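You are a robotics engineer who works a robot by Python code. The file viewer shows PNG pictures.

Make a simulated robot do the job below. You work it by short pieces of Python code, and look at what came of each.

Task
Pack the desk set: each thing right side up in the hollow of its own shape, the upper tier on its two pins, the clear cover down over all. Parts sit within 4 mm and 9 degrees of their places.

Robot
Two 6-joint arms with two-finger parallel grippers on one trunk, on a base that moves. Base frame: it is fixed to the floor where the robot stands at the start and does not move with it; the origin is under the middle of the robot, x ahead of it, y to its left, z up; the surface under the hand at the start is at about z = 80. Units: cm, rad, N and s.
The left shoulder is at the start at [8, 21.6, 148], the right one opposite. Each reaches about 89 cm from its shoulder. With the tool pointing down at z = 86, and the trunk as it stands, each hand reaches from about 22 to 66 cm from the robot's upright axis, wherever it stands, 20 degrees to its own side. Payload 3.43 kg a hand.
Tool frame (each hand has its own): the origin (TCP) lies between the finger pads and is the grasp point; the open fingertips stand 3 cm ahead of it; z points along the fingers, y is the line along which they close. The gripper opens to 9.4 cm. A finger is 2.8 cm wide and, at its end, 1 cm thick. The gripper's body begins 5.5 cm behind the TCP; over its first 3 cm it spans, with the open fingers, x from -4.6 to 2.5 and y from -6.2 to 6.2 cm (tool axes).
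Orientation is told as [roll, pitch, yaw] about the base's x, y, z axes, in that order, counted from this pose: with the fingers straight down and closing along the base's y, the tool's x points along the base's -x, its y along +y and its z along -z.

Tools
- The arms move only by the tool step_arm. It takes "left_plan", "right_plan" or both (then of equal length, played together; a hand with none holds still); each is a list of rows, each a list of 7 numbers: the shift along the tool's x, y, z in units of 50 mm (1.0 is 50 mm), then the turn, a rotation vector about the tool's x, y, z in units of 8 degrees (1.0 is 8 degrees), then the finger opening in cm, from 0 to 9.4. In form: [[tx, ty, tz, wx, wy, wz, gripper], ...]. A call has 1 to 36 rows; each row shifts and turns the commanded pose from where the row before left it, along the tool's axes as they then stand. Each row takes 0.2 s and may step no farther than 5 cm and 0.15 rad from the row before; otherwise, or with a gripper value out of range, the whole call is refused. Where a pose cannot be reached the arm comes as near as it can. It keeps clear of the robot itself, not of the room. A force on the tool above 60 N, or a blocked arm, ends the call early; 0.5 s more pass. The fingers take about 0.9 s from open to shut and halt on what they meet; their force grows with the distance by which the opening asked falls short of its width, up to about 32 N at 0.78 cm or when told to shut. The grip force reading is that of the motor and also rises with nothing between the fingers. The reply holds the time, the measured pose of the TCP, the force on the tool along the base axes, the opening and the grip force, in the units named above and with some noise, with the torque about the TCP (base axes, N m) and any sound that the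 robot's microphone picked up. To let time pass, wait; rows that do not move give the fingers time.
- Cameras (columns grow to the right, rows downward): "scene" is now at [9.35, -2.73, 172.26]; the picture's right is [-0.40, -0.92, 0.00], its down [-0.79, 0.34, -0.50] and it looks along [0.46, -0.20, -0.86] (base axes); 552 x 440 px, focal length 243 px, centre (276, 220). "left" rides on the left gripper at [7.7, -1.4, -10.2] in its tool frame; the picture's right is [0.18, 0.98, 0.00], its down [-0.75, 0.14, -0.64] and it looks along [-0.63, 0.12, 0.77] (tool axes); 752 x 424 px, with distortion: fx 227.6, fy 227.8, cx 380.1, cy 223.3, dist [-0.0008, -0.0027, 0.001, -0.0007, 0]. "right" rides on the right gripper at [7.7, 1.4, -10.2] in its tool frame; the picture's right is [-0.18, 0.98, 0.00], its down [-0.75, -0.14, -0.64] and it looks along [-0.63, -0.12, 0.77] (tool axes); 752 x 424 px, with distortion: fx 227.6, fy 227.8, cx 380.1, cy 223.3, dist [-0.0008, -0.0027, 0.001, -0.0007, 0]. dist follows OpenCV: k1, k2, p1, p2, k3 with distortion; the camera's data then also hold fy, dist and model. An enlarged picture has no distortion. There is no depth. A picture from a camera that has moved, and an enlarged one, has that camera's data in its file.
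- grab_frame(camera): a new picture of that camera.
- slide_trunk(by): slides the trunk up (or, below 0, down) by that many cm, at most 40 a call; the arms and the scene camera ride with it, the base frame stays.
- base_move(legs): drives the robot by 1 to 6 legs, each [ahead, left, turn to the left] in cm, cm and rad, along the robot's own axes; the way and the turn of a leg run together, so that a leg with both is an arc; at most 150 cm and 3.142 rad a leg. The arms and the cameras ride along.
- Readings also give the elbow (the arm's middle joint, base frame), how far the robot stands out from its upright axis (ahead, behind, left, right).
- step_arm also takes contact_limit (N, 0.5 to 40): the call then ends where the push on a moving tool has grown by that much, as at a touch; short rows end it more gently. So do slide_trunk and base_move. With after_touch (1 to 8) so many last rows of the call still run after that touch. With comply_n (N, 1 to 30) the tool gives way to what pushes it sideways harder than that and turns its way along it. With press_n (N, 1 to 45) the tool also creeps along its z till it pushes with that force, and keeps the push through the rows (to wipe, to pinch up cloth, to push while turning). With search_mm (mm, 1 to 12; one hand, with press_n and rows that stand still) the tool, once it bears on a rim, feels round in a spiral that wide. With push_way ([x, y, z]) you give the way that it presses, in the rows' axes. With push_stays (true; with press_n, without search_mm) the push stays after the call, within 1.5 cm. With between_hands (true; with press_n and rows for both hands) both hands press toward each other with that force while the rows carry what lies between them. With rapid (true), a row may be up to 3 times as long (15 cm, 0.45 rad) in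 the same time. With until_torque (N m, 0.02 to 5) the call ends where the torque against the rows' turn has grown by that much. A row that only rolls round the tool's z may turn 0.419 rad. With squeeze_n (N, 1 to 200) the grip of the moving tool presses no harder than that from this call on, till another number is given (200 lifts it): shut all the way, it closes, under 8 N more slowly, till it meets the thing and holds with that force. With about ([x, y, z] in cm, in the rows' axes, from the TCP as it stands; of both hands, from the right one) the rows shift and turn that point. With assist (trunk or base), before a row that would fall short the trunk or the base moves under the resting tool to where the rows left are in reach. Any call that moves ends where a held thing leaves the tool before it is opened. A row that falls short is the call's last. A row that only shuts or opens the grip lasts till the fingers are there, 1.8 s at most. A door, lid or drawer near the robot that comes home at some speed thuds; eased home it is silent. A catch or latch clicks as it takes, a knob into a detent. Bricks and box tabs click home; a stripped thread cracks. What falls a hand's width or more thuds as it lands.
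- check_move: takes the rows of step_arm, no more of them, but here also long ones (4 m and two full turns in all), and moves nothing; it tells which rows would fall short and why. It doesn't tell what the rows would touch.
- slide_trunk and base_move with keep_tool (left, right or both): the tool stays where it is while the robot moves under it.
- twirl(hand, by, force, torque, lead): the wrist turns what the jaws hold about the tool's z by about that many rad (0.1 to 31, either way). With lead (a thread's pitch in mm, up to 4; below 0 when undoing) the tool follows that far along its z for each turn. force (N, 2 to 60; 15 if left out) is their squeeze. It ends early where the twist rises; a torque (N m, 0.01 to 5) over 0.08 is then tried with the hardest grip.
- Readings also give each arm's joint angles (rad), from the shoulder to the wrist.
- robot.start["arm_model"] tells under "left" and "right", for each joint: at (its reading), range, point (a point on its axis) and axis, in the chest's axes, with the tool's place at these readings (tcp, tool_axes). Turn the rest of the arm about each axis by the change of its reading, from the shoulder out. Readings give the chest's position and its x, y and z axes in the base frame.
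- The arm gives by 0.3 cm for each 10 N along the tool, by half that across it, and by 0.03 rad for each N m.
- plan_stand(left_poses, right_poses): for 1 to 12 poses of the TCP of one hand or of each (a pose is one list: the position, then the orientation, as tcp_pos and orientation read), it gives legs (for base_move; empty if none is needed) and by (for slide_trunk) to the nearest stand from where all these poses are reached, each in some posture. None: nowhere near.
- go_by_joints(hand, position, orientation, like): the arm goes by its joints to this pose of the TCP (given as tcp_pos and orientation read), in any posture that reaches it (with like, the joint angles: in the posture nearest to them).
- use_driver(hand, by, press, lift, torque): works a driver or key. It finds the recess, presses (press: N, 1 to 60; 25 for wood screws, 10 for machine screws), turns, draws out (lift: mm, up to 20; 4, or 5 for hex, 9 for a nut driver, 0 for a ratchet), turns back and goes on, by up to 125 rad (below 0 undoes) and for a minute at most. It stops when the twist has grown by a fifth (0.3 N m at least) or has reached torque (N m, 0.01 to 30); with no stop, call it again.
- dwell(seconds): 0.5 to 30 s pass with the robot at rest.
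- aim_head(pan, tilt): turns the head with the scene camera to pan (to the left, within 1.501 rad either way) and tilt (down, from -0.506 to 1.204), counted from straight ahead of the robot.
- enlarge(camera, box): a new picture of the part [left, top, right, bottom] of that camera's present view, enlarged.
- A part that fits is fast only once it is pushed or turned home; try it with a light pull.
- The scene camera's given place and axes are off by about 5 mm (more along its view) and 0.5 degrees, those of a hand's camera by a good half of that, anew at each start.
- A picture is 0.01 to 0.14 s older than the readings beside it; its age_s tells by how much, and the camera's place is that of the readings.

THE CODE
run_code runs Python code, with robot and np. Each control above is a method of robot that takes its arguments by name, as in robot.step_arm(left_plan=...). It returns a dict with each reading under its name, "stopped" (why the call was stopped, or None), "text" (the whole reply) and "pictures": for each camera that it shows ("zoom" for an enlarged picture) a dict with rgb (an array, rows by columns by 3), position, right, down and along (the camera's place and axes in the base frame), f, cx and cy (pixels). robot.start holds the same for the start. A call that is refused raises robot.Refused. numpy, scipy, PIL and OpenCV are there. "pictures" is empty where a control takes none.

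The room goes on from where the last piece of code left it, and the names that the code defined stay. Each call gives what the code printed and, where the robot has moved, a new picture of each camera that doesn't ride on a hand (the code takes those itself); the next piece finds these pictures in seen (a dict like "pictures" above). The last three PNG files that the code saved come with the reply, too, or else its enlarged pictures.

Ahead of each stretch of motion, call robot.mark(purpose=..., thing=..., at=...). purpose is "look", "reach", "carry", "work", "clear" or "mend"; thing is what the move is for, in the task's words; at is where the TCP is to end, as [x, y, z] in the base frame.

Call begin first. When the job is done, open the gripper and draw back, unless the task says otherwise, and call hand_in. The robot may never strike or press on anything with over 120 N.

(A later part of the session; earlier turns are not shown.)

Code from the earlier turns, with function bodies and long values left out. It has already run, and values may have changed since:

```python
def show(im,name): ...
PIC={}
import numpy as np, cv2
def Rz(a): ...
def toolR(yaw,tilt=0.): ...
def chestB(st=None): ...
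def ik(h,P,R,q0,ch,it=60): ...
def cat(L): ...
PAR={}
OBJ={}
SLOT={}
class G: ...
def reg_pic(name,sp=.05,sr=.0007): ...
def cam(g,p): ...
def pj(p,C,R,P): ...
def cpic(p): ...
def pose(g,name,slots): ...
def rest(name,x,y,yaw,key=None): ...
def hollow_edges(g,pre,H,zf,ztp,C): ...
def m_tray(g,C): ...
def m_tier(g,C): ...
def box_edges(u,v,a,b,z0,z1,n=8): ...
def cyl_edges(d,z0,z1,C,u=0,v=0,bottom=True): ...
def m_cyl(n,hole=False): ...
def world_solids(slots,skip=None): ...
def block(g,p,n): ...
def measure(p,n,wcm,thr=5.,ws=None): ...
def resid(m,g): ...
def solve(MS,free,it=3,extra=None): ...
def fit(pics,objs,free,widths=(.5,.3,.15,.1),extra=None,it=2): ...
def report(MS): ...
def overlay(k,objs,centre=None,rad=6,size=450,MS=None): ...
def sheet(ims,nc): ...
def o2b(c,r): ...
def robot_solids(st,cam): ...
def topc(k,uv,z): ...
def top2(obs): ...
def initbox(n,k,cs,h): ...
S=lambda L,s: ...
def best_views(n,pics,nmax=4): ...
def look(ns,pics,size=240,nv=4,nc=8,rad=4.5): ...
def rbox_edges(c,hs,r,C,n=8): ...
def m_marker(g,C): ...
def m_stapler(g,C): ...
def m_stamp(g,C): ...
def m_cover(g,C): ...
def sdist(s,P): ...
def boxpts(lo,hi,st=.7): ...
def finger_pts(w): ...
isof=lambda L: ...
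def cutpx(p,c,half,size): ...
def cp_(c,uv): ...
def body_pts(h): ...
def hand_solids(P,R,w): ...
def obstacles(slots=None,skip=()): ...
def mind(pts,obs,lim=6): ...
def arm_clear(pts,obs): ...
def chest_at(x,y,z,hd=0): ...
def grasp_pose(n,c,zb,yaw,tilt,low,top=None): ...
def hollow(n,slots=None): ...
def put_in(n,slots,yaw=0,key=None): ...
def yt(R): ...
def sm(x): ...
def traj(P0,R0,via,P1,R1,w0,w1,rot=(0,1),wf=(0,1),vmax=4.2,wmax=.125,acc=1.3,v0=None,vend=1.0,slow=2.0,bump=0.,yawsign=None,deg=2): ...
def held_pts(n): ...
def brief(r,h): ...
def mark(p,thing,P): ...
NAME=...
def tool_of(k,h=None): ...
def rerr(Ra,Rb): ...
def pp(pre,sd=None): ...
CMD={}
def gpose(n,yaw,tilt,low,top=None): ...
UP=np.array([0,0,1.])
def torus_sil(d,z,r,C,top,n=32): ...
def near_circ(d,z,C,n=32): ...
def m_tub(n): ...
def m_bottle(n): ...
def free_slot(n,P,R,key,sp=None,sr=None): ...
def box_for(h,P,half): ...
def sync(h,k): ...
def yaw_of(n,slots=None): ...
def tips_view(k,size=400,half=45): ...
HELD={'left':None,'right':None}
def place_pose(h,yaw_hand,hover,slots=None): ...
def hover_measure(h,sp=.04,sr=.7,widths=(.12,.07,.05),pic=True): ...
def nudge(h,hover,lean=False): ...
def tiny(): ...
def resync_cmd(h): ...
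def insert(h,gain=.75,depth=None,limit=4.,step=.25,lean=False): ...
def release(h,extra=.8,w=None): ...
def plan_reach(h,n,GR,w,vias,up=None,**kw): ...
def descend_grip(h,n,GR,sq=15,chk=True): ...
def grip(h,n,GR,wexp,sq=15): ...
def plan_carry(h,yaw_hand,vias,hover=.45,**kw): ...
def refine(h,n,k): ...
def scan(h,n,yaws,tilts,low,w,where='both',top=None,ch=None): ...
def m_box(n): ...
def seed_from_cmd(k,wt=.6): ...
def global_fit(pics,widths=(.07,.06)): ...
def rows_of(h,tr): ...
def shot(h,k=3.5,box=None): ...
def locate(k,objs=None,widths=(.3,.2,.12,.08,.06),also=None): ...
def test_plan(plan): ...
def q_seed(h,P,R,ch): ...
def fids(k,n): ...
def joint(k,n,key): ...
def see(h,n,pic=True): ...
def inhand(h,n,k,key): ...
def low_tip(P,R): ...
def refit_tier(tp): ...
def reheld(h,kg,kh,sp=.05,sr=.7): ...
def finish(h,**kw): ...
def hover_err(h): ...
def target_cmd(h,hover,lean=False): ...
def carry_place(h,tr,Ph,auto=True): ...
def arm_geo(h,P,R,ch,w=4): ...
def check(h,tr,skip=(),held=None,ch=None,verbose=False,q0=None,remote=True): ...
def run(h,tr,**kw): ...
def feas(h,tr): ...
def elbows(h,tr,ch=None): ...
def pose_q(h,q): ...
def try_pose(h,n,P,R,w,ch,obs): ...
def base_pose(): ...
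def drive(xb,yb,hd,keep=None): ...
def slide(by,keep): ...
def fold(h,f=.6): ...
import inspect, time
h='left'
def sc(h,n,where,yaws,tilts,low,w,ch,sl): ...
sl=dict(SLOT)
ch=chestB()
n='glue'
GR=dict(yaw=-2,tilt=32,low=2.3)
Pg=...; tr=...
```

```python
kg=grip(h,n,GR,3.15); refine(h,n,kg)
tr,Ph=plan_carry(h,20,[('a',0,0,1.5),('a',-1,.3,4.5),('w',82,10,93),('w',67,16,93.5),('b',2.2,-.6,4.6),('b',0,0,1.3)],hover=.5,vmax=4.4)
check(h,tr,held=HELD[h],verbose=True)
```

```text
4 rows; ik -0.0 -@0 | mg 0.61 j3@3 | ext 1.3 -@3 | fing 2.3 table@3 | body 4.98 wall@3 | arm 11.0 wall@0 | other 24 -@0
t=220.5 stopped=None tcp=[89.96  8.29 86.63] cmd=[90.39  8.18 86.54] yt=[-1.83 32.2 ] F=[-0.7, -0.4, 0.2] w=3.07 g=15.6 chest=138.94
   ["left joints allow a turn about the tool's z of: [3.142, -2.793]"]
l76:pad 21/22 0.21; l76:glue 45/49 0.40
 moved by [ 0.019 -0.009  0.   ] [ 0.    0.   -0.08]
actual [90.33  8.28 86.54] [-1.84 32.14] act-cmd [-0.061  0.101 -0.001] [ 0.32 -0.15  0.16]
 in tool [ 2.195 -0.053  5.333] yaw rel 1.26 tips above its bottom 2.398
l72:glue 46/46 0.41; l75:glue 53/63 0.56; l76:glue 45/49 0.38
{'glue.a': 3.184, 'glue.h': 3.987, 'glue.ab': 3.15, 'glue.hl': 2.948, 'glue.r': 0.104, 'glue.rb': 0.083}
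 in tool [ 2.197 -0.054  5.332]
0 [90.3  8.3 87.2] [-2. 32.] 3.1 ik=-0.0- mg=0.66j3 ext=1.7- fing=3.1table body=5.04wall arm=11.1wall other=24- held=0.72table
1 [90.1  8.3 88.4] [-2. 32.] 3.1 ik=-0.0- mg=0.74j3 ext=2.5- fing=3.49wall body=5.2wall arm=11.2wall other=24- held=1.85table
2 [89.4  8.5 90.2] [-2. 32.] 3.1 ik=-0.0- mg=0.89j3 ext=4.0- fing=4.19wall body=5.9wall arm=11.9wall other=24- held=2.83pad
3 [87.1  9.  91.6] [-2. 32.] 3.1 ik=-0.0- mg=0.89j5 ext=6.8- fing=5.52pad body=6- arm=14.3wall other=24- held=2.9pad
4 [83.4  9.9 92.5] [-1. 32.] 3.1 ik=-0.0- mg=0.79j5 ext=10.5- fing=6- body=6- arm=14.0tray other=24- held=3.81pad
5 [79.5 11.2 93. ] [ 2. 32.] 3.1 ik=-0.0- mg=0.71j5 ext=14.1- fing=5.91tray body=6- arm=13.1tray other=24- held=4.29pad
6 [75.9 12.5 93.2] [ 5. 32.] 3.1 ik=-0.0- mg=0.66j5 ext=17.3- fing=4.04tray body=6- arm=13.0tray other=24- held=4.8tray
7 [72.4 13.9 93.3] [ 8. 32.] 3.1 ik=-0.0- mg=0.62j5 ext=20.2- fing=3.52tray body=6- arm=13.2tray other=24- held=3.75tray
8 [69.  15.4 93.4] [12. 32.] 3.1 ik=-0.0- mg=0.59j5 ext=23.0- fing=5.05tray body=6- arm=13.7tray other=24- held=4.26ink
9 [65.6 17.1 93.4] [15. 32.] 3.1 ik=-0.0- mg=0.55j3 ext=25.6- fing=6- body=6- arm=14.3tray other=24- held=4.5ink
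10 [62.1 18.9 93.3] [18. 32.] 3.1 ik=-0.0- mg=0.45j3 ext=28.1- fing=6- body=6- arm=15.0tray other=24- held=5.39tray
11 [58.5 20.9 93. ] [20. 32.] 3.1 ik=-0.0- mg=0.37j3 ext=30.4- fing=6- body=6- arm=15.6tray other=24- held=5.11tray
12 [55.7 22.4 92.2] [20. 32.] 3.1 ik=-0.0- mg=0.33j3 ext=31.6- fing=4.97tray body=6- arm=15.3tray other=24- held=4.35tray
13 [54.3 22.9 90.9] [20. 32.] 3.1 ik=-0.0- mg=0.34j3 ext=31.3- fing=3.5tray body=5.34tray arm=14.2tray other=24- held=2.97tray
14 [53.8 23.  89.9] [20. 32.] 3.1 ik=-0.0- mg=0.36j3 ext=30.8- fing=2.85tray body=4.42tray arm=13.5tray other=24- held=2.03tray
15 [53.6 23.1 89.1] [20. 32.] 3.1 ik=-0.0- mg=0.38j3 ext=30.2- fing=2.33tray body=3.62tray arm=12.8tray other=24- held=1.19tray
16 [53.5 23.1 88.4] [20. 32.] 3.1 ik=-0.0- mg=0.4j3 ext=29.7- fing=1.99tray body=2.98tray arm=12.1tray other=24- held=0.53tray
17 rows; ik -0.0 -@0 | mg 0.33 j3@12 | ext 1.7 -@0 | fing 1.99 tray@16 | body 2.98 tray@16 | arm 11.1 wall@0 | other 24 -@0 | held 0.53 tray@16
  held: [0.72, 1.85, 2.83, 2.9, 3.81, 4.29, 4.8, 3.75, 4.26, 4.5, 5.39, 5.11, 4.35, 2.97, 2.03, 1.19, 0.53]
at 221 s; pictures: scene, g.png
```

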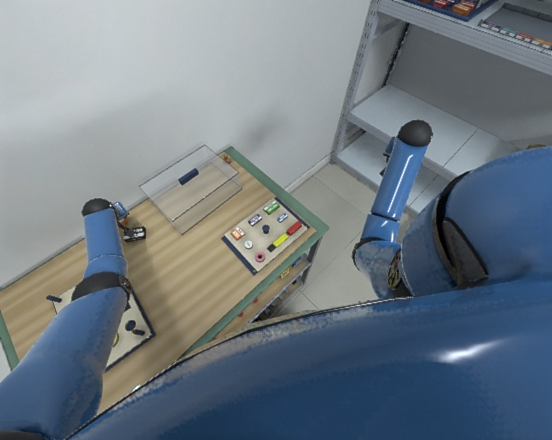

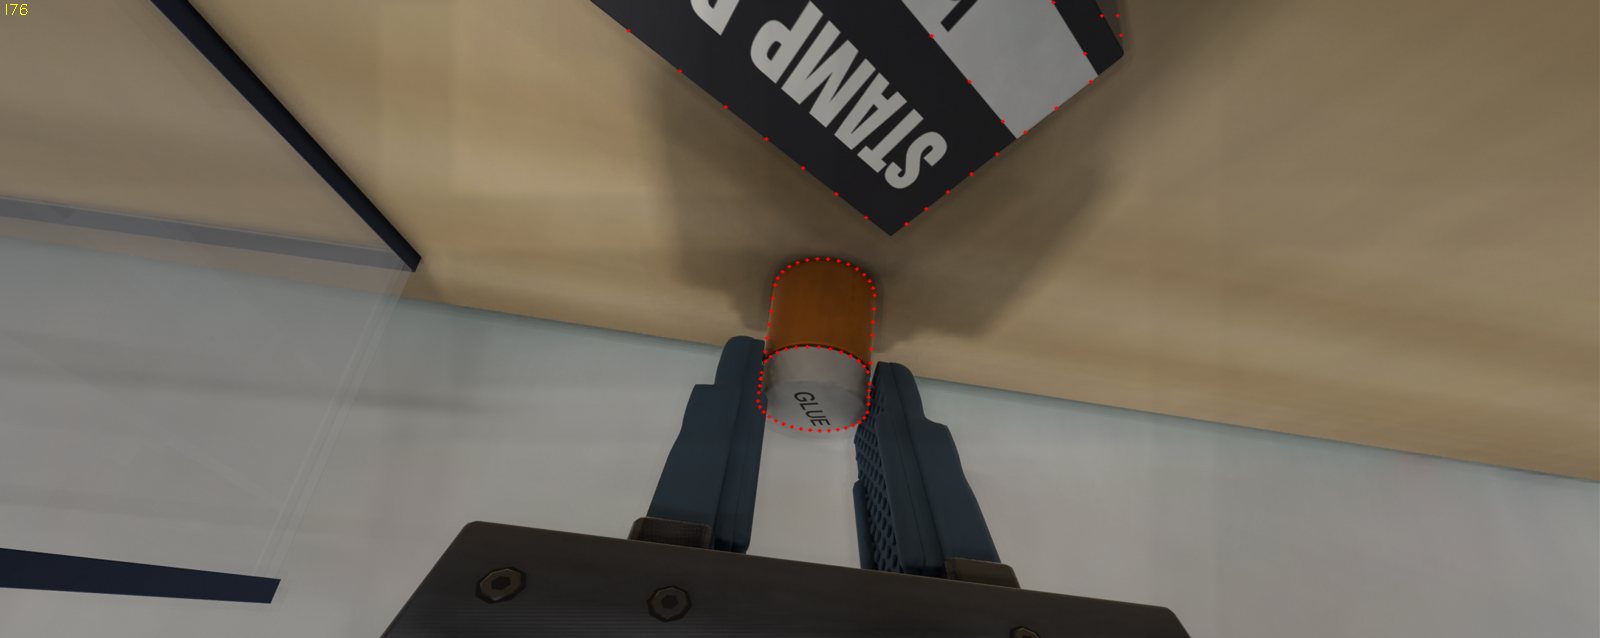

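```python
mark('carry',NAME[n],Ph-UP*1.3); r=run(h,tr+[tr[-1]]); assert r['stopped'] is None
k=hover_measure(h); e=hover_err(h); print(e)
```

```text
t=224.4 stopped=None tcp=[53.31 23.01 88.56] cmd=[53.59 23.02 88.43] yt=[20.08 32.32] F=[-0.8, -0.7, -0.2] w=3.04 g=15.6 chest=138.94
   ["left joints allow a turn about the tool's z of: [3.316, -2.443]"]
l77:tray 267/270 0.18; l77:pad 75/76 0.27
 held resid 0.55 -> l77:glue 24/26 0.22
 slip(tool) [-0.005 -0.021 -0.013] [ 0.05804709 -0.10236356 -0.03810822]
actual [53.55 23.13 88.33] [20.11 32.31] act-cmd [-0.034  0.105 -0.099] [ 0.38 -0.04  0.11]
 glue bottom - hollow floor [-0.001  0.083  1.314] above rim 0.418 yaw err 26.3 lean [-0.17 -0.35]
(np.float64(0.0825777506693588), 0, np.float64(0.3874467714584994), np.float64(0.4176059384133868))
at 224 s; pictures: scene, a.png
```

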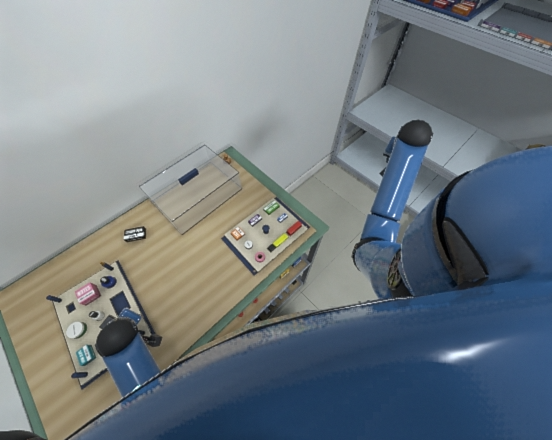

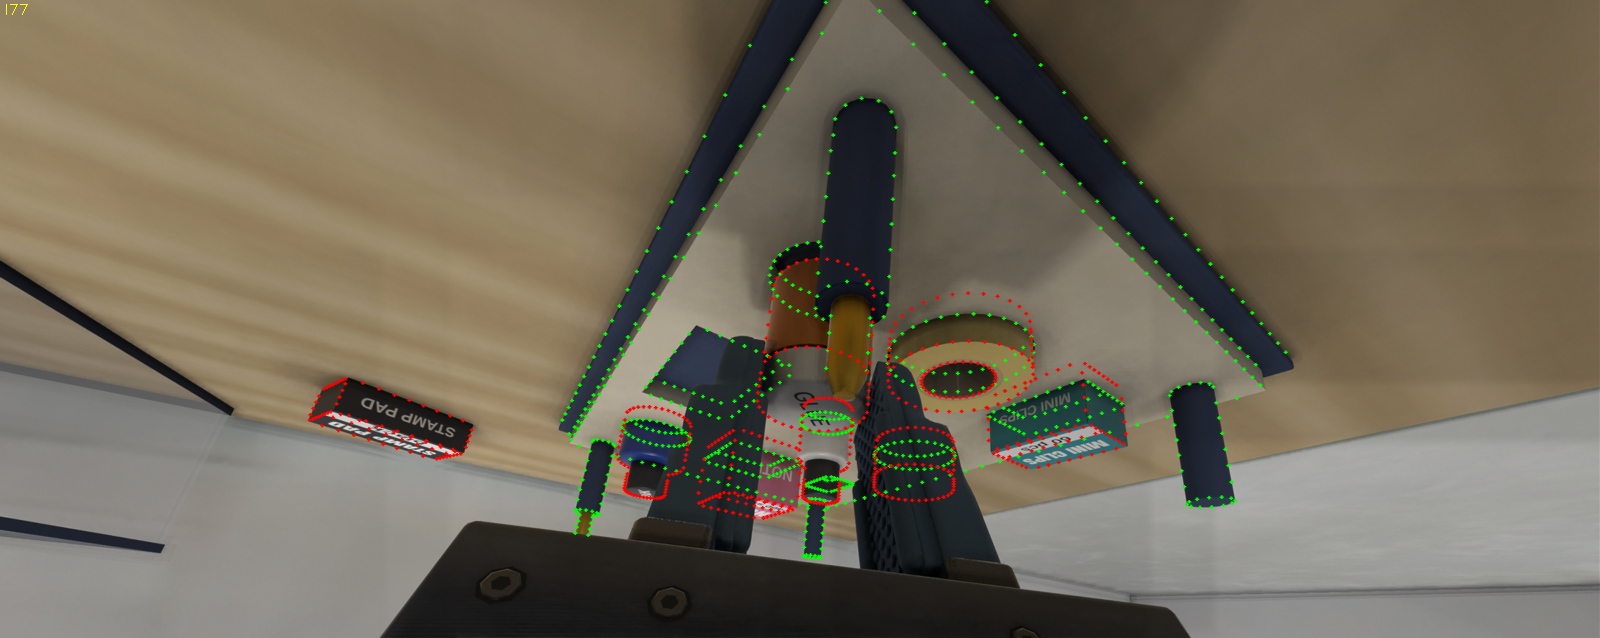

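```python
ok,dz=finish(h,gain=.9); print(ok,dz)
```

```text
tips 2.38 depth 0.85
t=225.9 stopped=None tcp=[53.35 22.84 87.33] cmd=[53.59 22.95 87.16] yt=[20.08 32.32] F=[-0.5, -0.1, 0.5] w=3.04 g=14.8 chest=138.94
   ["left joints allow a turn about the tool's z of: [3.316, -2.443]"]
l78:tray 245/252 0.15; l78:pad 76/76 0.29
 held resid 0.39 -> l78:glue 12/17 0.26
 slip(tool) [ 0.006 -0.01   0.005] [ 0.05066235  0.15983592 -0.02976246]
actual [53.62 23.03 87.06] [20.06 32.27] act-cmd [ 0.027  0.085 -0.107] [ 0.38 -0.01  0.06]
 glue bottom - hollow floor [ 0.059 -0.023  0.034] above rim -0.863 yaw err 26.26 lean [-0.   -0.24]
True 0.03404095339500657
at 226 s; pictures: scene, a.png
```

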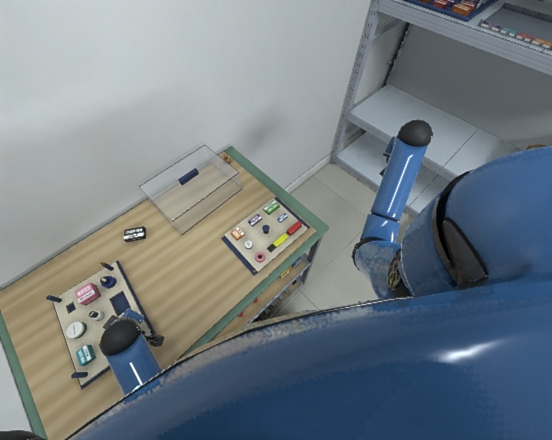

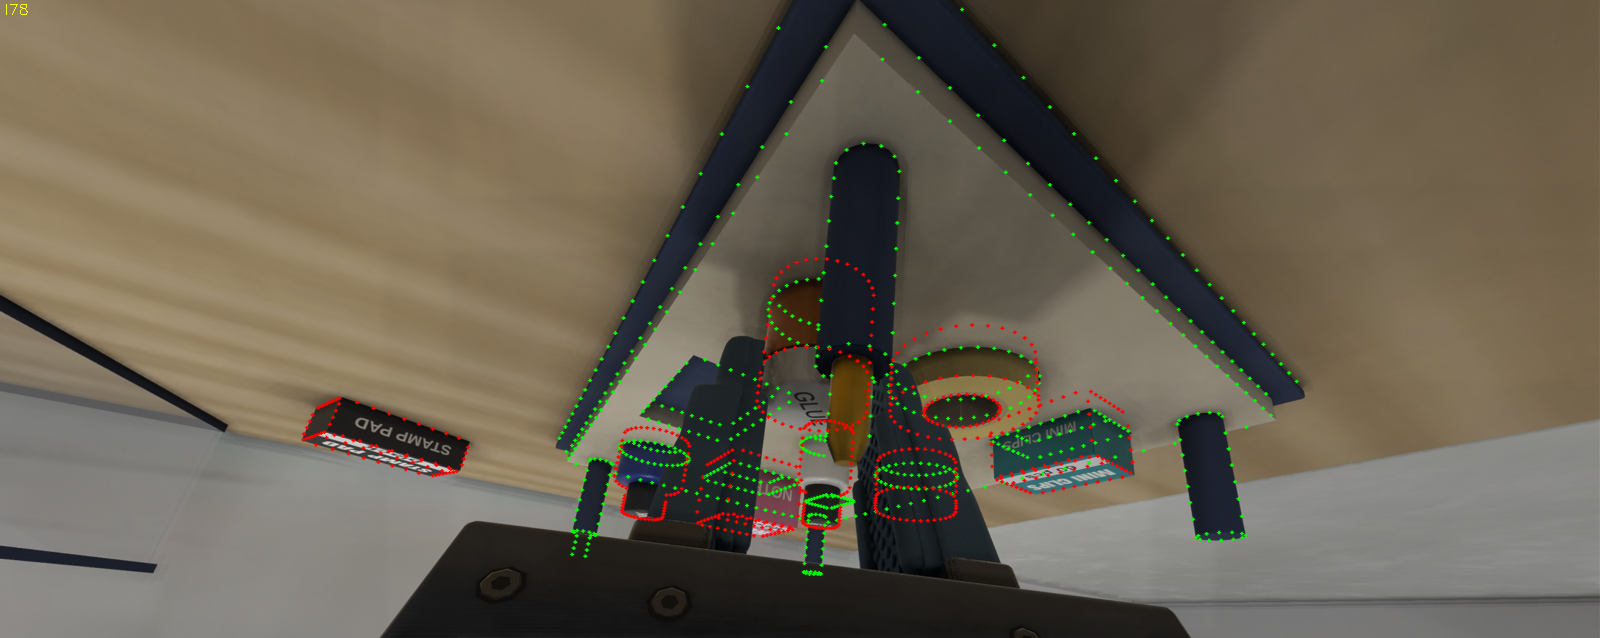

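```python
S3=(12.7,5,8.); chS=chest_at(12.7,5,139,np.radians(8)); c0,a0=base_pose(); print(c0,np.degrees(a0))
sl=dict(SLOT); put_in('glue',sl,0,'glue@tmp'); obs=obstacles(sl); print([(o[0],o[1]) for o in obs if o[0] in('ltable','table','wall')])
CAMP=np.array([7.7,-1.4,-10.2]); CA=np.array([[.18,.98,0],[-.75,.14,-.64],[-.63,.12,.77]])
def pix(P,R,X):
    v=CA@(R.T@(X-P)-CAMP); return np.array([380+227.6*v[0]/v[2],223+227.8*v[1]/v[2]])
Tc,Tr=pose(G(),'tray',SLOT); cor=[Tc+Tr@[u,v,1] for u in(-15.5,15.5) for v in(11,-11)]
for x,y,z,yw,t in [(45,60,106,-30,35),(50,62,106,-45,35),(52,64,106,-50,40),(55,66,106,-60,40),(45,58,108,-20,40),(40,55,108,-10,45),(48,62,105,-30,40),(48,62,105,-15,40),(44,60,105,-15,40)]:
    P=np.array([x,y,z],float); R=toolR(np.radians(yw),np.radians(t)) if abs(yt(toolR(10,10))[0]-10)>1e-3 else toolR(yw,t)
    print((x,y,z,yw,t),try_pose('left','-',P,R,4,chS,obs),[pix(P,R,c).round().astype(int).tolist() for c in cor])
```

```text
[8.8912518 3.031739  0.       ] -20.25419381000994
[('table', ('b', array([65.        ,  3.        , 77.85722229]), array([[1., 0., 0.],
       [0., 1., 0.],
       [0., 0., 1.]]), array([31. , 50.5,  3. ]))), ('ltable', ('b', array([30. , 95. , 78.5]), array([[1., 0., 0.],
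       [0., 1., 0.],
       [0., 0., 1.]]), array([70. , 41.5,  3. ]))), ('wall', ('b', array([101.5,   0. , 100. ]), array([[1., 0., 0.],
       [0., 1., 0.],
       [0., 0., 1.]]), array([  5., 200., 100.])))]
(45, 60, 106, -30, 35) NO  ext 45.0 mg 0.00(j5) chest 2.01 q1 0.33 fing (6, '-') body (6, '-') arm (21.0, 'table') [[279, 53], [167, 80], [362, 170], [291, 173]]
(50, 62, 106, -45, 35) NO  ext 51.7 mg 0.00(j5) chest 1.92 q1 0.50 fing (6, '-') body (6, '-') arm (22.6, 'ltable') [[272, 58], [202, 109], [386, 168], [322, 181]]
(52, 64, 106, -50, 40) NO  ext 56.1 mg 0.00(j5) chest 1.91 q1 0.59 fing (6, '-') body (6, '-') arm (24, '-') [[261, 44], [207, 101], [391, 151], [330, 166]]
(55, 66, 106, -60, 40) NO  ext 61.2 mg 0.00(j5) chest 1.84 q1 0.75 fing (6, '-') body (6, '-') arm (24, '-') [[264, 62], [233, 120], [403, 151], [350, 171]]
(45, 58, 108, -20, 40) NO  ext 41.1 mg 0.00(j5) chest 2.03 q1 0.25 fing (6, '-') body (6, '-') arm (20.5, 'table') [[269, -15], [107, -6], [345, 139], [263, 136]]
(40, 55, 108, -10, 45) NO  ext 35.2 mg 0.00(j5) chest 2.17 q1 0.06 fing (6, '-') body (6, '-') arm (20.7, 'table') [[291, -22], [87, -56], [335, 124], [245, 111]]
(48, 62, 105, -30, 40) NO  ext 48.8 mg 0.00(j5) chest 2.00 q1 0.37 fing (6, '-') body (6, '-') arm (21.4, 'ltable') [[241, 16], [125, 50], [351, 152], [278, 155]]
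(48, 62, 105, -15, 40) OK  ext 45.7 mg 0.08(j5) chest 2.00 q1 0.29 fing (6, '-') body (6, '-') arm (20.6, 'table') [[190, -46], [-24, -57], [307, 139], [215, 130]]
(44, 60, 105, -15, 40) OK  ext 42.6 mg 0.01(j5) chest 2.07 q1 0.21 fing (6, '-') body (6, '-') arm (20.6, 'table') [[240, 2], [54, -9], [322, 148], [235, 140]]
at 226 s; pictures: none, as the robot has not moved
```

```python
import itertools
cor=[Tc+Tr@[u,v,z] for u in(-15.5,15.5) for v in(11,-11) for z in (1,8)]
res_=[]; t0=time.time()
for x,y,z,yw,t in itertools.product((40,48,56,64),(52,58,64),(104,),(-45,-30,-15,0),(35,45,55)):
    P=np.array([x,y,z],float); R=toolR(yw,t)
    px=np.array([pix(P,R,c) for c in cor]); vis=((px[:,0]>25)&(px[:,0]<725)&(px[:,1]>10)&(px[:,1]<215)).sum()
    if vis<7: continue
    q,e,mg,pts=ik('left',P,R,q_seed('left',P,R,chS),chS)
    if e<.02 and mg.min()>.05: res_.append((vis,round(mg.min(),2),x,y,z,yw,t))
print(sorted(res_,reverse=True)[:20],time.time()-t0, yt(toolR(10,10)))
```

```text
[(np.int64(7), np.float64(0.15), 64, 64, 104, -45, 35)] 2.486767053604126 (np.float64(10.0), np.float64(9.999999999999998))
at 226 s; pictures: none, as the robot has not moved
```

```python
res_=[]
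for x,y,z,yw,t in itertools.product((40,46,52,58,64),(52,58,64),(103,),(-45,-30,-15,0,15),(20,26,32,38)):
    P=np.array([x,y,z],float); R=toolR(yw,t)
    px=np.array([pix(P,R,c) for c in cor]); ok_=(px[:,0]>25)&(px[:,0]<725)&(px[:,1]>10)&((px[:,1]<205)|((px[:,1]<275)&((px[:,0]<290)|(px[:,0]>490)))); vis=int(ok_.sum())
    if vis<7: continue
    q,e,mg,pts=ik('left',P,R,q_seed('left',P,R,chS),chS)
    if e<.02 and mg.min()>.05: res_.append((vis,round(float(mg.min()),2),x,y,z,yw,t))
print(sorted(res_,reverse=True)[:25])
```

```text
[(8, 0.05, 58, 64, 103, -45, 38), (7, 0.18, 64, 64, 103, -45, 38), (7, 0.16, 64, 64, 103, -45, 32), (7, 0.14, 64, 64, 103, -45, 26), (7, 0.12, 64, 64, 103, -45, 20), (7, 0.07, 64, 58, 103, -45, 26), (7, 0.05, 52, 64, 103, -30, 38)]
at 226 s; pictures: none, as the robot has not moved
```

```python
release('left',.7)
Q=Rz(a0-np.radians(8)); Pk=Q@(np.array([61,64,104.])-[12.7,5,0])+c0; Rk=Q@toolR(-42,37); print(Pk,yt(Rk))
P0,R0,w0=CMD[h]
for bump in (0,-5,5):
    tr=traj(P0,R0,[P0+[0,0,1.5],P0+[.6,.2,6],np.array([64,26,99.])],Pk,Rk,w0,w0,rot=(.15,1),vmax=4.6,wmax=.145,vend=1.5,bump=bump)
    try: check(h,tr,verbose=(bump==0)); print('ok',bump); break
    except Exception as e: print('fail',bump)
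```

```text
t=226.7 stopped=None tcp=[53.34 22.82 87.3 ] cmd=[53.59 22.95 87.16] yt=[20.2  32.32] F=[1.5, -0.2, -0.8] w=3.74 g=0.1 chest=138.94
   ["left joints allow a turn about the tool's z of: [3.316, -2.443]"]
[ 79.36626545  32.13779423 104.        ] (np.float64(-70.25419381000995), np.float64(36.99999999999999))
0 [53.6 23.  87.8] [20. 32.] 3.7 ik=-0.0- mg=0.42j3 ext=29.1- fing=0.49glue body=2.36tray arm=11.6tray other=24-
1 [53.8 23.1 89.8] [20. 32.] 3.7 ik=-0.0- mg=0.36j3 ext=30.7- fing=1.28glue body=4.25tray arm=13.3tray other=24-
2 [54.4 23.3 92.1] [20. 32.] 3.7 ik=-0.0- mg=0.3j3 ext=32.3- fing=3.54glue body=6- arm=15.4tray other=24-
3 [56.4 23.9 94.2] [17. 32.] 3.7 ik=-0.0- mg=0.28j3 ext=32.9- fing=5.81glue body=6- arm=16.9tray other=24-
4 [58.6 24.5 95.6] [11. 33.] 3.7 ik=-0.0- mg=0.29j3 ext=32.8- fing=6- body=6- arm=17.5tray other=24-
5 [60.4 25.1 96.7] [ 4. 33.] 3.7 ik=-0.0- mg=0.31j3 ext=32.3- fing=6- body=6- arm=17.5tray other=24-
6 [62.  25.6 97.5] [-3. 33.] 3.7 ik=-0.0- mg=0.33j3 ext=31.4- fing=6- body=6- arm=17.4tray other=24-
7 [63.5 26.1 98.1] [-10.  34.] 3.7 ik=-0.0- mg=0.37j3 ext=30.3- fing=6- body=6- arm=17.1tray other=24-
8 [65.  26.6 98.7] [-18.  34.] 3.7 ik=-0.0- mg=0.41j5 ext=28.9- fing=6- body=6- arm=16.7tray other=24-
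9 [66.4 27.2 99.3] [-25.  35.] 3.7 ik=-0.0- mg=0.35j5 ext=27.2- fing=6- body=6- arm=16.2tray other=24-
10 [67.8 27.7 99.9] [-33.  35.] 3.7 ik=-0.0- mg=0.3j5 ext=25.3- fing=6- body=6- arm=15.8tray other=24-
11 [ 69.3  28.3 100.4] [-40.  35.] 3.7 ik=-0.0- mg=0.24j5 ext=23.1- fing=6- body=6- arm=15.4tray other=24-
12 [ 70.8  28.8 101. ] [-47.  36.] 3.7 ik=-0.0- mg=0.19j5 ext=20.7- fing=6- body=6- arm=15.2tray other=24-
13 [ 72.5  29.5 101.6] [-55.  36.] 3.7 ik=-0.0- mg=0.15j5 ext=18.0- fing=6- body=6- arm=15.3tray other=24-
14 [ 74.4  30.2 102.2] [-61.  37.] 3.7 ik=-0.0- mg=0.11j5 ext=15.0- fing=6- body=6- arm=15.8tray other=24-
15 [ 76.1  30.9 102.8] [-66.  37.] 3.7 ik=-0.0- mg=0.09j5 ext=12.5- fing=6- body=6- arm=16.9tray other=24-
16 [ 77.6  31.5 103.3] [-69.  37.] 3.7 ik=-0.0- mg=0.09j5 ext=10.7- fing=6- body=6- arm=17.4wall other=24-
17 [ 78.7  32.  103.7] [-70.  37.] 3.7 ik=-0.0- mg=0.1j5 ext=9.4- fing=6- body=6- arm=16.0wall other=24-
18 [ 79.4  32.2 103.9] [-70.  37.] 3.7 ik=-0.0- mg=0.11j5 ext=8.7- fing=6- body=6- arm=15.3wall other=24-
19 rows; ik -0.0 -@0 | mg 0.09 j5@15 | ext 8.7 -@18 | fing 0.49 glue@0 | body 2.36 tray@0 | arm 11.6 tray@0 | other 24 -@0
ok 0
at 227 s; pictures: scene
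```

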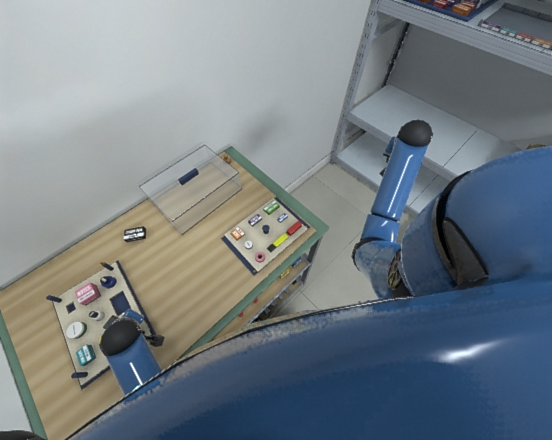

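```python
mark('clear',NAME['glue'],Pk); run(h,tr)
h='right'; n='stamp'; GR=dict(yaw=yaw_of('stamp'),tilt=31,low=1.05); Pg,Rg=gpose(n,**GR)
mark('reach',NAME[n],Pg); r=drive(12.7,5,8); print(r['text'][:400])
```

```text
t=230.9 stopped=None tcp=[ 79.24  32.62 104.11] cmd=[ 79.37  32.14 104.  ] yt=[-69.97  37.07] F=[0.2, -0.1, -0.3] w=3.74 g=0.0 chest=138.94
   ["left joints allow a turn about the tool's z of: [1.571, -4.363]"]
t=233.2 stopped=None tcp=[ 60.57  64.25 104.  ] cmd=[ 60.93  63.73 104.  ] yt=[-41.93  36.96] F=[-0.2, 0.6, -1.3] w=3.74 g=0.0 chest=138.97
t=233.2 stopped=None tcp=[ 66.79 -50.63 104.37] cmd=[ 67.33 -50.91 104.  ] yt=[-47.1  31.4] F=[0.1, -0.1, 0.4] w=3.51 g=0.0 chest=138.97
base [12.48  4.86  0.  ] 7.85
t: 233.2
left_tcp_pos: [80.81, 35.59, 104.0]
left_orientation: [-0.003, -0.645, -1.13]
left_ft_force: [-0.2, 0.6, -1.3]
left_moment: [-0.04, -0.03, -0.02]
left_width: 3.74
left_grasp_force: 0.0
left_joint angles: [0.789, 0.668, 0.0, 1.258, 0.688, -1.908, -1.415]
left_elbow: [48.41, 31.13, 112.6]
right_tcp_pos: [41.8, -72.64, 104.37]
right_orientation: [-0.002, -0.548, -1.221]
right_ft_force: [0.1,
at 233 s; pictures: scene
```

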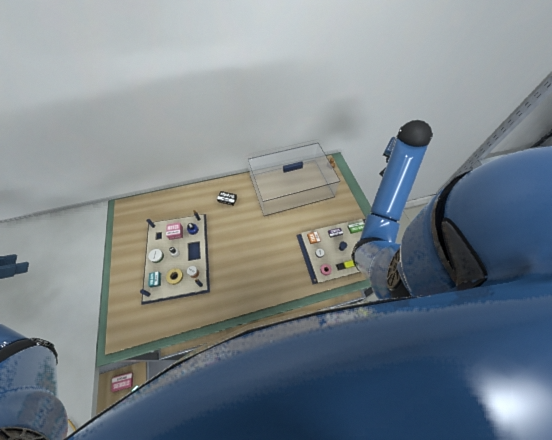

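```python
kl=shot('left',3.5,[60,0,700,300]); locate(kl); sync('left',kl)
kr=shot('right',3.5,[250,0,750,330]); 
try:
    USECOVER=False; locate(kr); sync('right',kr)
except Exception as e: print('ERR',e)
show(overlay(kl,list(SLOT),None,size=1500),'a.png'); show(overlay(kr,list(SLOT),None,size=1500),'b.png')
```

```text
l79:tray 349/362 0.22; l79:tier 139/141 0.12; l79:pad 62/66 0.20; l79:stamp 60/67 0.18
actual [ 60.93  63.93 103.84] [-41.97  36.98] act-cmd [ 0.005  0.2   -0.158] [-0.11  0.12  0.18]
r80:stamp 45/52 0.23
actual [ 66.86 -50.8  104.26] [-47.19  31.24] act-cmd [-0.464  0.105  0.262] [-0.22 -0.12 -0.3 ]
at 233 s; pictures: a.png, b.png
```

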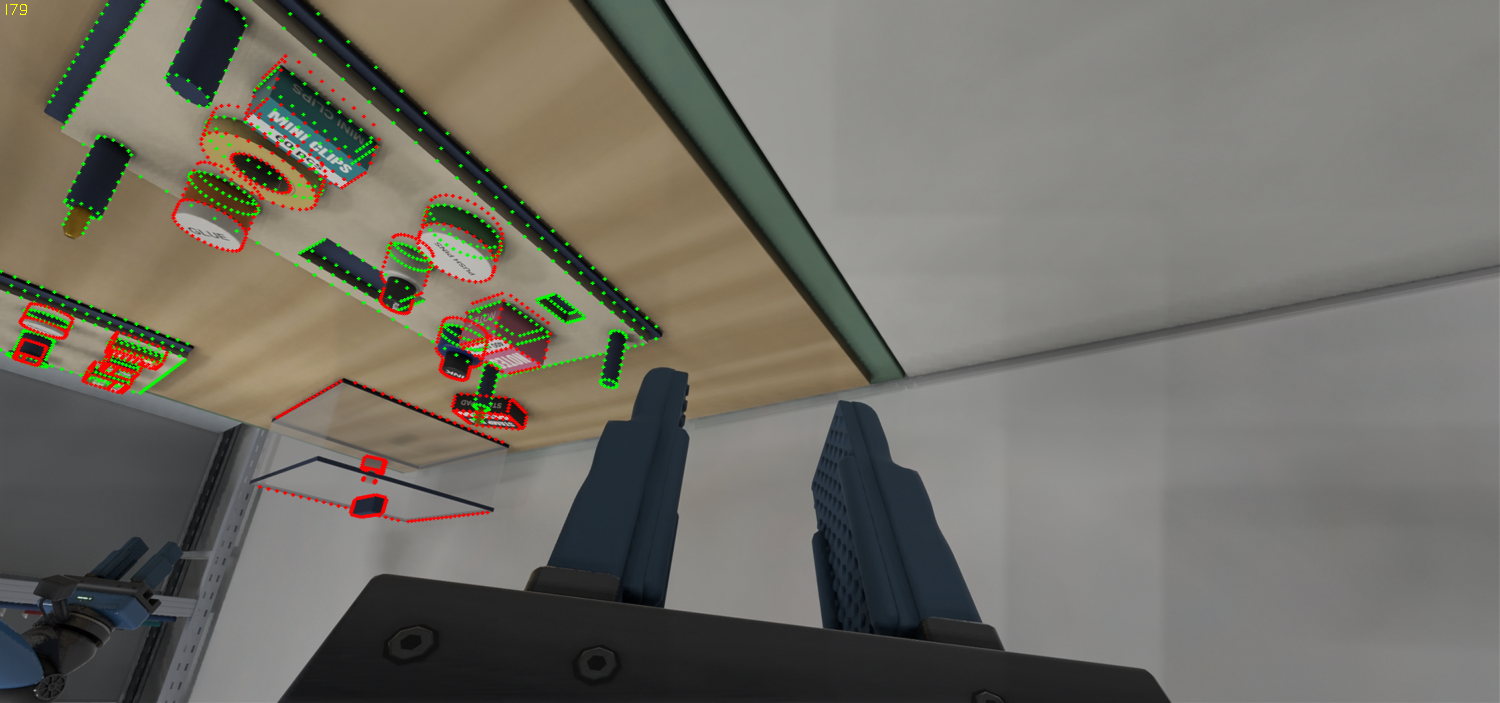

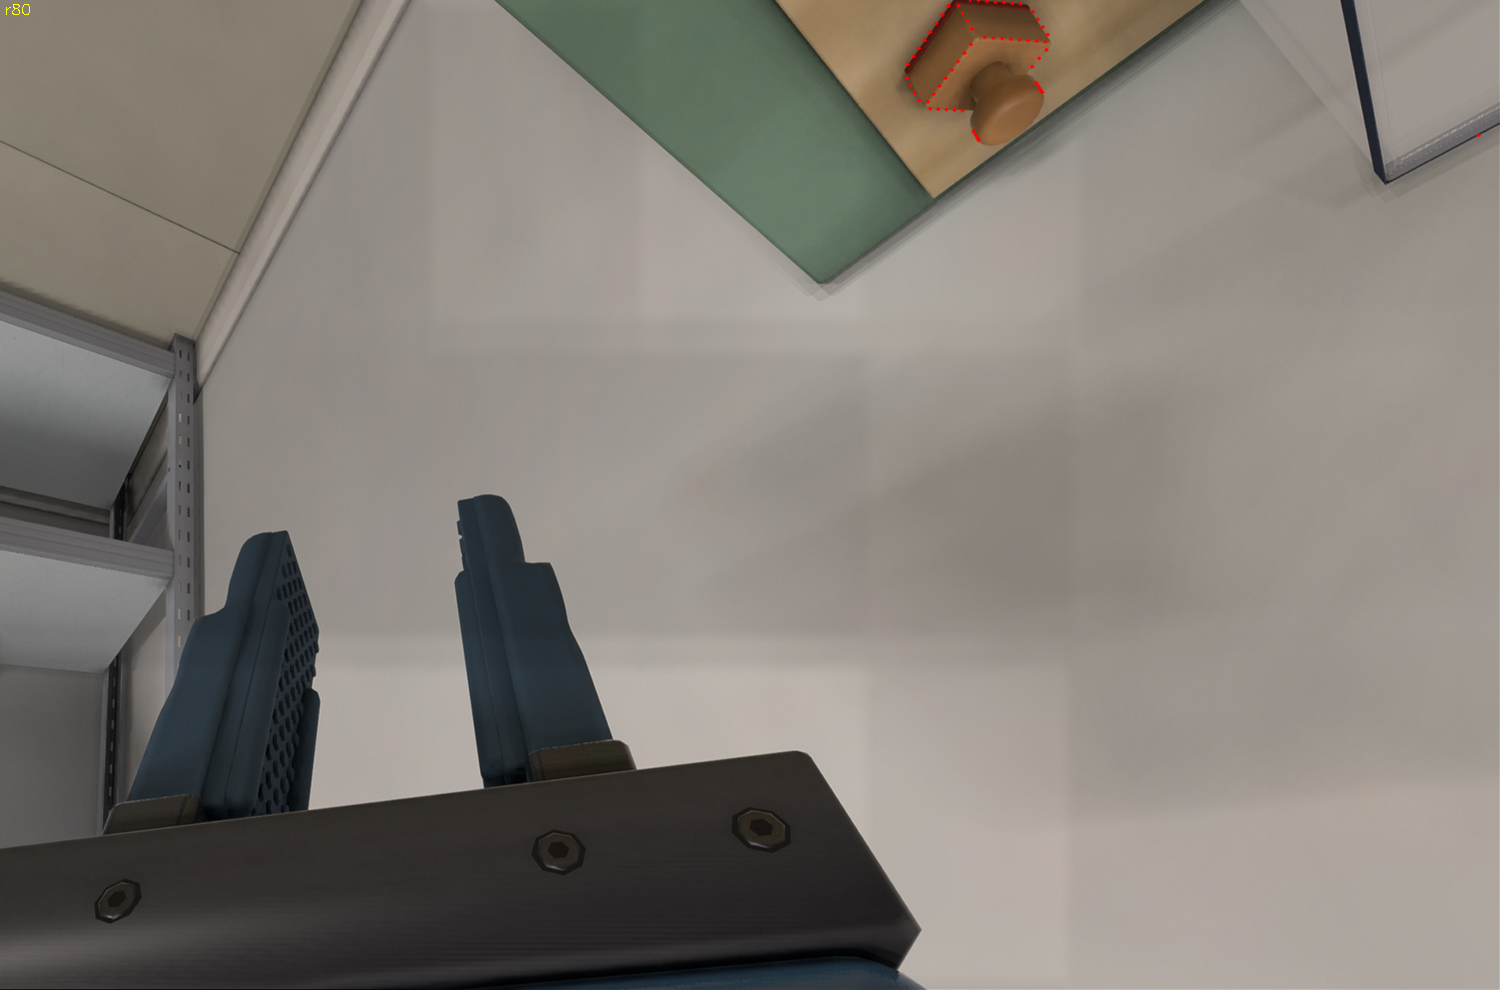

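```python
print({k:round(float(v),2) for k,v in PAR.items() if k.startswith('cover')})
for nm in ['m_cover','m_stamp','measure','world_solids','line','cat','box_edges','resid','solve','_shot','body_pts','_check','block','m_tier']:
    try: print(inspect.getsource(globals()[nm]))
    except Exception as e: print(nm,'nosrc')
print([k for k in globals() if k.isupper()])
```

```text
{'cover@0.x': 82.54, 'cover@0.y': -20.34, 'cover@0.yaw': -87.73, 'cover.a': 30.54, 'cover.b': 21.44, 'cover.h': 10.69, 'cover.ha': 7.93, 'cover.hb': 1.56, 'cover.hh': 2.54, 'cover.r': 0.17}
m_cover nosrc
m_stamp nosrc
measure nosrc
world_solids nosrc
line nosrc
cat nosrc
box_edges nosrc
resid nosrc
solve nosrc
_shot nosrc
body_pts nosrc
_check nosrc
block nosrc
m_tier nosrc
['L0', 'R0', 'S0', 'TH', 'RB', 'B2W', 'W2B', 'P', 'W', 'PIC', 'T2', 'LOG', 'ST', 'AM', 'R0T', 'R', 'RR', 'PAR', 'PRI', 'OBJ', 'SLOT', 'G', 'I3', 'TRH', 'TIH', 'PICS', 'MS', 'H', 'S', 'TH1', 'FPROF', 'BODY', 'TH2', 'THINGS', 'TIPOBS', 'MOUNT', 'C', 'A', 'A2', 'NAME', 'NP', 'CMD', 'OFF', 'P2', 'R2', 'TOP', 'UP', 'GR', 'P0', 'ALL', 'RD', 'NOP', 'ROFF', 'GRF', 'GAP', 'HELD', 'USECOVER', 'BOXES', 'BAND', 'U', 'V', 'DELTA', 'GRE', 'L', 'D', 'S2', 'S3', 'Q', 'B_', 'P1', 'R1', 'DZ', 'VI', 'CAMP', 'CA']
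at 233 s; pictures: none, as the robot has not moved
```

```python
import dis
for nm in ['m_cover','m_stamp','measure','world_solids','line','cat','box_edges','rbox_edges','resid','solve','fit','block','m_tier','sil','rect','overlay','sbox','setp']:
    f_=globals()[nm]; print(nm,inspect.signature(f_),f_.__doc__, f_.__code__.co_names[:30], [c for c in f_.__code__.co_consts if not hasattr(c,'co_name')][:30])
print({k:(type(v), v if not isinstance(v,(tuple,list,dict)) else v) for k,v in OBJ.items() if k in('cover','stamp','tier')})
m=measure(PIC[kl],'cover',.3); print({k:(getattr(v,'shape',v)) for k,v in m.items()})
```

```text
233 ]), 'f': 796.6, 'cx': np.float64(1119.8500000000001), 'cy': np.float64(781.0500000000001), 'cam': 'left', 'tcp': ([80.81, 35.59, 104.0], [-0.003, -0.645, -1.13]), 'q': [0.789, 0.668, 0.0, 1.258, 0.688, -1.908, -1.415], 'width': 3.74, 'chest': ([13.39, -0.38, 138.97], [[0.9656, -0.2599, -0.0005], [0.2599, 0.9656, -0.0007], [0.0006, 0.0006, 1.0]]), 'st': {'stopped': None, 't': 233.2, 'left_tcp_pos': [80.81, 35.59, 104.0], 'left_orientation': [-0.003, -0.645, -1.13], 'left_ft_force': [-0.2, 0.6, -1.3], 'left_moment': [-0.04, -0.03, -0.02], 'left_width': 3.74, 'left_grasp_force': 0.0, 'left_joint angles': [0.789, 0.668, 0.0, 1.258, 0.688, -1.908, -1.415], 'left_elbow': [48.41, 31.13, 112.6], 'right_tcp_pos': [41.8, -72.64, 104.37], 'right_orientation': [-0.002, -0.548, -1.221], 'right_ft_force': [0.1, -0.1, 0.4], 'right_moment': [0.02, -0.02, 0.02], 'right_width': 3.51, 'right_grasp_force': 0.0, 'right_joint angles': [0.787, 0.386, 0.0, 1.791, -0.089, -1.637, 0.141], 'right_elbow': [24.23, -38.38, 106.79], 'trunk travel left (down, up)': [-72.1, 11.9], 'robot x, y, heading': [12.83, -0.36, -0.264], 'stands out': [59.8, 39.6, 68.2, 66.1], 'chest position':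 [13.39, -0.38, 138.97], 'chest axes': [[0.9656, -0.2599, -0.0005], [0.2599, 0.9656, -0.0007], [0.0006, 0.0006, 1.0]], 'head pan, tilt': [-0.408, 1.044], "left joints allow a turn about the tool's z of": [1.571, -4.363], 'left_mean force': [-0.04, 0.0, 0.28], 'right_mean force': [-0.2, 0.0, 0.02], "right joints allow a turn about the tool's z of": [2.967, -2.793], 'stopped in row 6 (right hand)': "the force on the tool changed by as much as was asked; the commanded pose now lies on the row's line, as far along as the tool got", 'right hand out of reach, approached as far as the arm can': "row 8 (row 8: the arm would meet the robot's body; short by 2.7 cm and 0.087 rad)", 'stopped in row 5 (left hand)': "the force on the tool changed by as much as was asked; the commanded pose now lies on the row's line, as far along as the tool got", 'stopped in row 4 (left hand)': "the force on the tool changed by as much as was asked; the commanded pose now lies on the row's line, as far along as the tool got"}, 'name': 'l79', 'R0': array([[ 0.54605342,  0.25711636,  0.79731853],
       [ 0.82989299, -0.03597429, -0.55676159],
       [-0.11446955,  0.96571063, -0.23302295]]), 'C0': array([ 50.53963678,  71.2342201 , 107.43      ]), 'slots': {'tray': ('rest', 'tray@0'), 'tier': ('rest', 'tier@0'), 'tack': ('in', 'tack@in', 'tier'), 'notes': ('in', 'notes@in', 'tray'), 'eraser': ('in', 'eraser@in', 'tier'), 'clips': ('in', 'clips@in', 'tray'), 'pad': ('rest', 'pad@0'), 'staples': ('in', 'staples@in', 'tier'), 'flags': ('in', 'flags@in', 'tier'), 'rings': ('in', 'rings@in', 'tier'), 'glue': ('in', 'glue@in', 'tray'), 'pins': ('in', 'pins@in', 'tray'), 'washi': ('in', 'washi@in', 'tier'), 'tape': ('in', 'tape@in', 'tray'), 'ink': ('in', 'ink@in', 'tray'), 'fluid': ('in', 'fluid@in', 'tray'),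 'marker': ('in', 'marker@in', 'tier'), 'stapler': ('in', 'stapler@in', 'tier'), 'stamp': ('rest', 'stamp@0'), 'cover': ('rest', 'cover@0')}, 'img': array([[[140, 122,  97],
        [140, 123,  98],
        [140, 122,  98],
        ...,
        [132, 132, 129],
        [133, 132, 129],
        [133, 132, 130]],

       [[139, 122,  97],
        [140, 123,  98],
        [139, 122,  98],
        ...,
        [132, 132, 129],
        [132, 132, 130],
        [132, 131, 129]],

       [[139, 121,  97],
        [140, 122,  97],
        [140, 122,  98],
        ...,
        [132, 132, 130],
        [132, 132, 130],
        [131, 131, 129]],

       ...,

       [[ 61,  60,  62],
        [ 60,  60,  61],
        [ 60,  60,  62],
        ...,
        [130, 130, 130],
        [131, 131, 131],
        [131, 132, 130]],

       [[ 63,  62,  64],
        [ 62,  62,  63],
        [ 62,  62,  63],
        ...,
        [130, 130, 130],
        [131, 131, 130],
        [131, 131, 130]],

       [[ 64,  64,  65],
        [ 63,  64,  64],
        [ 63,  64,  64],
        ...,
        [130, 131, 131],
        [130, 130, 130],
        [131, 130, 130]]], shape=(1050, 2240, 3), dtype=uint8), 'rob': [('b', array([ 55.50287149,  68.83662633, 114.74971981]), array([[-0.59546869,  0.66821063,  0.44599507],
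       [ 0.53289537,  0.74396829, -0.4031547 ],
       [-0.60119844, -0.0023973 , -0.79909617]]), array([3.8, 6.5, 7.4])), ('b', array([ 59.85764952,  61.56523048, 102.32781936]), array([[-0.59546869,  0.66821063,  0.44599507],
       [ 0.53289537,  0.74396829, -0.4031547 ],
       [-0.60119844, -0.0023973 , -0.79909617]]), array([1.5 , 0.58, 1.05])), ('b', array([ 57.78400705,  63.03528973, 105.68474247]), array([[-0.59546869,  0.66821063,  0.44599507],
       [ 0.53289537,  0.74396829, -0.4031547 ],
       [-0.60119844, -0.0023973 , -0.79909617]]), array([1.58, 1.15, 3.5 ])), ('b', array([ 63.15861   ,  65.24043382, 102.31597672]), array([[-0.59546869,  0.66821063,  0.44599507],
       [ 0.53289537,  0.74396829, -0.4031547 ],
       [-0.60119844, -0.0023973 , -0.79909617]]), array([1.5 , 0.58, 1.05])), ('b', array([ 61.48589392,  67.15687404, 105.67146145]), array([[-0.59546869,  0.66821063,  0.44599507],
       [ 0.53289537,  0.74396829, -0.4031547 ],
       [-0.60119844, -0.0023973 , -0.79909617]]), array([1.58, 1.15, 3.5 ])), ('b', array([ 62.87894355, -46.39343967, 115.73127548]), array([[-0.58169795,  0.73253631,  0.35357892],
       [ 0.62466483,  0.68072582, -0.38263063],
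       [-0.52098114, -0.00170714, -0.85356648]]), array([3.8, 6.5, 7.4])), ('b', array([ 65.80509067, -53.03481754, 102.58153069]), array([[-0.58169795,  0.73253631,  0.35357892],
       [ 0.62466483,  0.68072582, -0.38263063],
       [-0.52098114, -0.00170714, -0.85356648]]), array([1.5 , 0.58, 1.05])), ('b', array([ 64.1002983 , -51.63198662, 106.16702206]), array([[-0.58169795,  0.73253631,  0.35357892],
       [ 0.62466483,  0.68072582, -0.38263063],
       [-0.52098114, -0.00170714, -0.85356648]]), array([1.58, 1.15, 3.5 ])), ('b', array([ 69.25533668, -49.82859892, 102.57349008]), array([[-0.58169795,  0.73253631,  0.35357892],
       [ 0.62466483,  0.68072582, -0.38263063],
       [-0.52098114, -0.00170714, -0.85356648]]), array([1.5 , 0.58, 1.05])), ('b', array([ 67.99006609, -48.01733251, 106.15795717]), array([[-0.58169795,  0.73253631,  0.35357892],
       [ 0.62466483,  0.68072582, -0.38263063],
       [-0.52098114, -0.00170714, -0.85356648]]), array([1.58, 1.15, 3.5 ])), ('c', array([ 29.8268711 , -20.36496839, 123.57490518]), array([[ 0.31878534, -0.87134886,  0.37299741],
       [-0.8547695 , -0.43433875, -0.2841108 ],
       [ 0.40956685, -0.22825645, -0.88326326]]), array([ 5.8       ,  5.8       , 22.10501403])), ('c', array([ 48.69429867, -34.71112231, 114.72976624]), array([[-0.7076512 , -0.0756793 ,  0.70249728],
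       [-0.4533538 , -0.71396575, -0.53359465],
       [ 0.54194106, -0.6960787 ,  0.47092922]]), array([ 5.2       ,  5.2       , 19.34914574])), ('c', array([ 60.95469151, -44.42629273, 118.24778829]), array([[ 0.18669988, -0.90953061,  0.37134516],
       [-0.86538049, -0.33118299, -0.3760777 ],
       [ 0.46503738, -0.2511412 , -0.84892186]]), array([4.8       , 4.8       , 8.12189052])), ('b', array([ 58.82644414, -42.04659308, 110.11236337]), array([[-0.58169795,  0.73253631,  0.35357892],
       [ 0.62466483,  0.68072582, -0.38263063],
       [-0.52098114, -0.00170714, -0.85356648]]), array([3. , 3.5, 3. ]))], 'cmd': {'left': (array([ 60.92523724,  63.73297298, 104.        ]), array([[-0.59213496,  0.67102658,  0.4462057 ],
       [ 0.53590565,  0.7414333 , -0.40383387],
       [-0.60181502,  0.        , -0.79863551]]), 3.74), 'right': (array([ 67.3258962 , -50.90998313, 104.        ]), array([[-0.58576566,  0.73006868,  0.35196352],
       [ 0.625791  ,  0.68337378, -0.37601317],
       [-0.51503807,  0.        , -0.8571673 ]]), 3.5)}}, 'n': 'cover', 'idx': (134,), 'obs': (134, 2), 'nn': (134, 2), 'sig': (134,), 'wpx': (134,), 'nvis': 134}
at 233 s; pictures: none, as the robot has not moved
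```

```python
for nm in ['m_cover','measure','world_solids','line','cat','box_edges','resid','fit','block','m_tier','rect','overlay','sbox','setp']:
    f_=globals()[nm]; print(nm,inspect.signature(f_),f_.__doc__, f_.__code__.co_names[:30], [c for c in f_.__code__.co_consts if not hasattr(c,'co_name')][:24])
print({k:str(v)[:150] for k,v in OBJ.items() if k in('cover','stamp','tier')})
```

```text
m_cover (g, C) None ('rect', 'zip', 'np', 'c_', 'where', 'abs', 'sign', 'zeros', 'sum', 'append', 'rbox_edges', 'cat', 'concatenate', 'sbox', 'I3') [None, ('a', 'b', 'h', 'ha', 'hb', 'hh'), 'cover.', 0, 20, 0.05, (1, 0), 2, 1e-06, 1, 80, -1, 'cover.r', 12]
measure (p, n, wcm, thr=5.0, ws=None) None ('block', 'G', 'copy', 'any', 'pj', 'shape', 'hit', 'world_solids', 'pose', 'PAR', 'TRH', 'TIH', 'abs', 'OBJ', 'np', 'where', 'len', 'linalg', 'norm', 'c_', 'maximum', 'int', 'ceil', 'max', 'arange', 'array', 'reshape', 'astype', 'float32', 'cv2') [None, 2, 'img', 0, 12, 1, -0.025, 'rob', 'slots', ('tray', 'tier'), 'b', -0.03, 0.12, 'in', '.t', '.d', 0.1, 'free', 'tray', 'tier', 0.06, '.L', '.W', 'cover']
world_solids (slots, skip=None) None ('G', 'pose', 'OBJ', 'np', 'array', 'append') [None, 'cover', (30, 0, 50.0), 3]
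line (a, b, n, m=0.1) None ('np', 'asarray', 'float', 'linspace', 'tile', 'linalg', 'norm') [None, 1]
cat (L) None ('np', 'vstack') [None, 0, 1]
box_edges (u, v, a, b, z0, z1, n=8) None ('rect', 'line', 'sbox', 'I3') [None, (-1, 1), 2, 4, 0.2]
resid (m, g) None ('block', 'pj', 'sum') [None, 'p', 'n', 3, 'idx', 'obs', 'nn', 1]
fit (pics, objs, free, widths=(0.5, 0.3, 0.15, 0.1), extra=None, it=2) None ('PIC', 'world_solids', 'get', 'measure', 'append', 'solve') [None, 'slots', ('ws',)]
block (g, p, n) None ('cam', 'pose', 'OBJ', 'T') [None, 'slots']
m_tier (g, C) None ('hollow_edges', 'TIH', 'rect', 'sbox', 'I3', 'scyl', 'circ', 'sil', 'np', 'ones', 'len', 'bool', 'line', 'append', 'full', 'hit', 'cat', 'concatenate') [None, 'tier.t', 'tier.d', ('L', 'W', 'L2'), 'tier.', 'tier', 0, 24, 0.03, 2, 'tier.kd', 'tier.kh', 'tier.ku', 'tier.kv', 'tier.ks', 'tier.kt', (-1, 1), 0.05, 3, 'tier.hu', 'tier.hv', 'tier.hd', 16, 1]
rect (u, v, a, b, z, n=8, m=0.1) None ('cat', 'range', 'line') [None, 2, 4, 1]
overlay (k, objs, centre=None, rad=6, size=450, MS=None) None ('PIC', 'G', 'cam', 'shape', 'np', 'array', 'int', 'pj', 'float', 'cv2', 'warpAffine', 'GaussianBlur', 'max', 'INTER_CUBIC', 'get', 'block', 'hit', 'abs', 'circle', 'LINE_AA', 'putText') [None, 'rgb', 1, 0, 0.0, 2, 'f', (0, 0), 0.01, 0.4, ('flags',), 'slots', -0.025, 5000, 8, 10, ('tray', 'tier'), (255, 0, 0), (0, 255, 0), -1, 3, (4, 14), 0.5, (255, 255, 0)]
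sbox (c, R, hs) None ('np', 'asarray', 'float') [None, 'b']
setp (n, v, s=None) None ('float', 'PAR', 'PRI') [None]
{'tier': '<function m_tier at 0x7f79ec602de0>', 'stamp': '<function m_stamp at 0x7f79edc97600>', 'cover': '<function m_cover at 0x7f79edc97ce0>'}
at 233 s; pictures: none, as the robot has not moved
```

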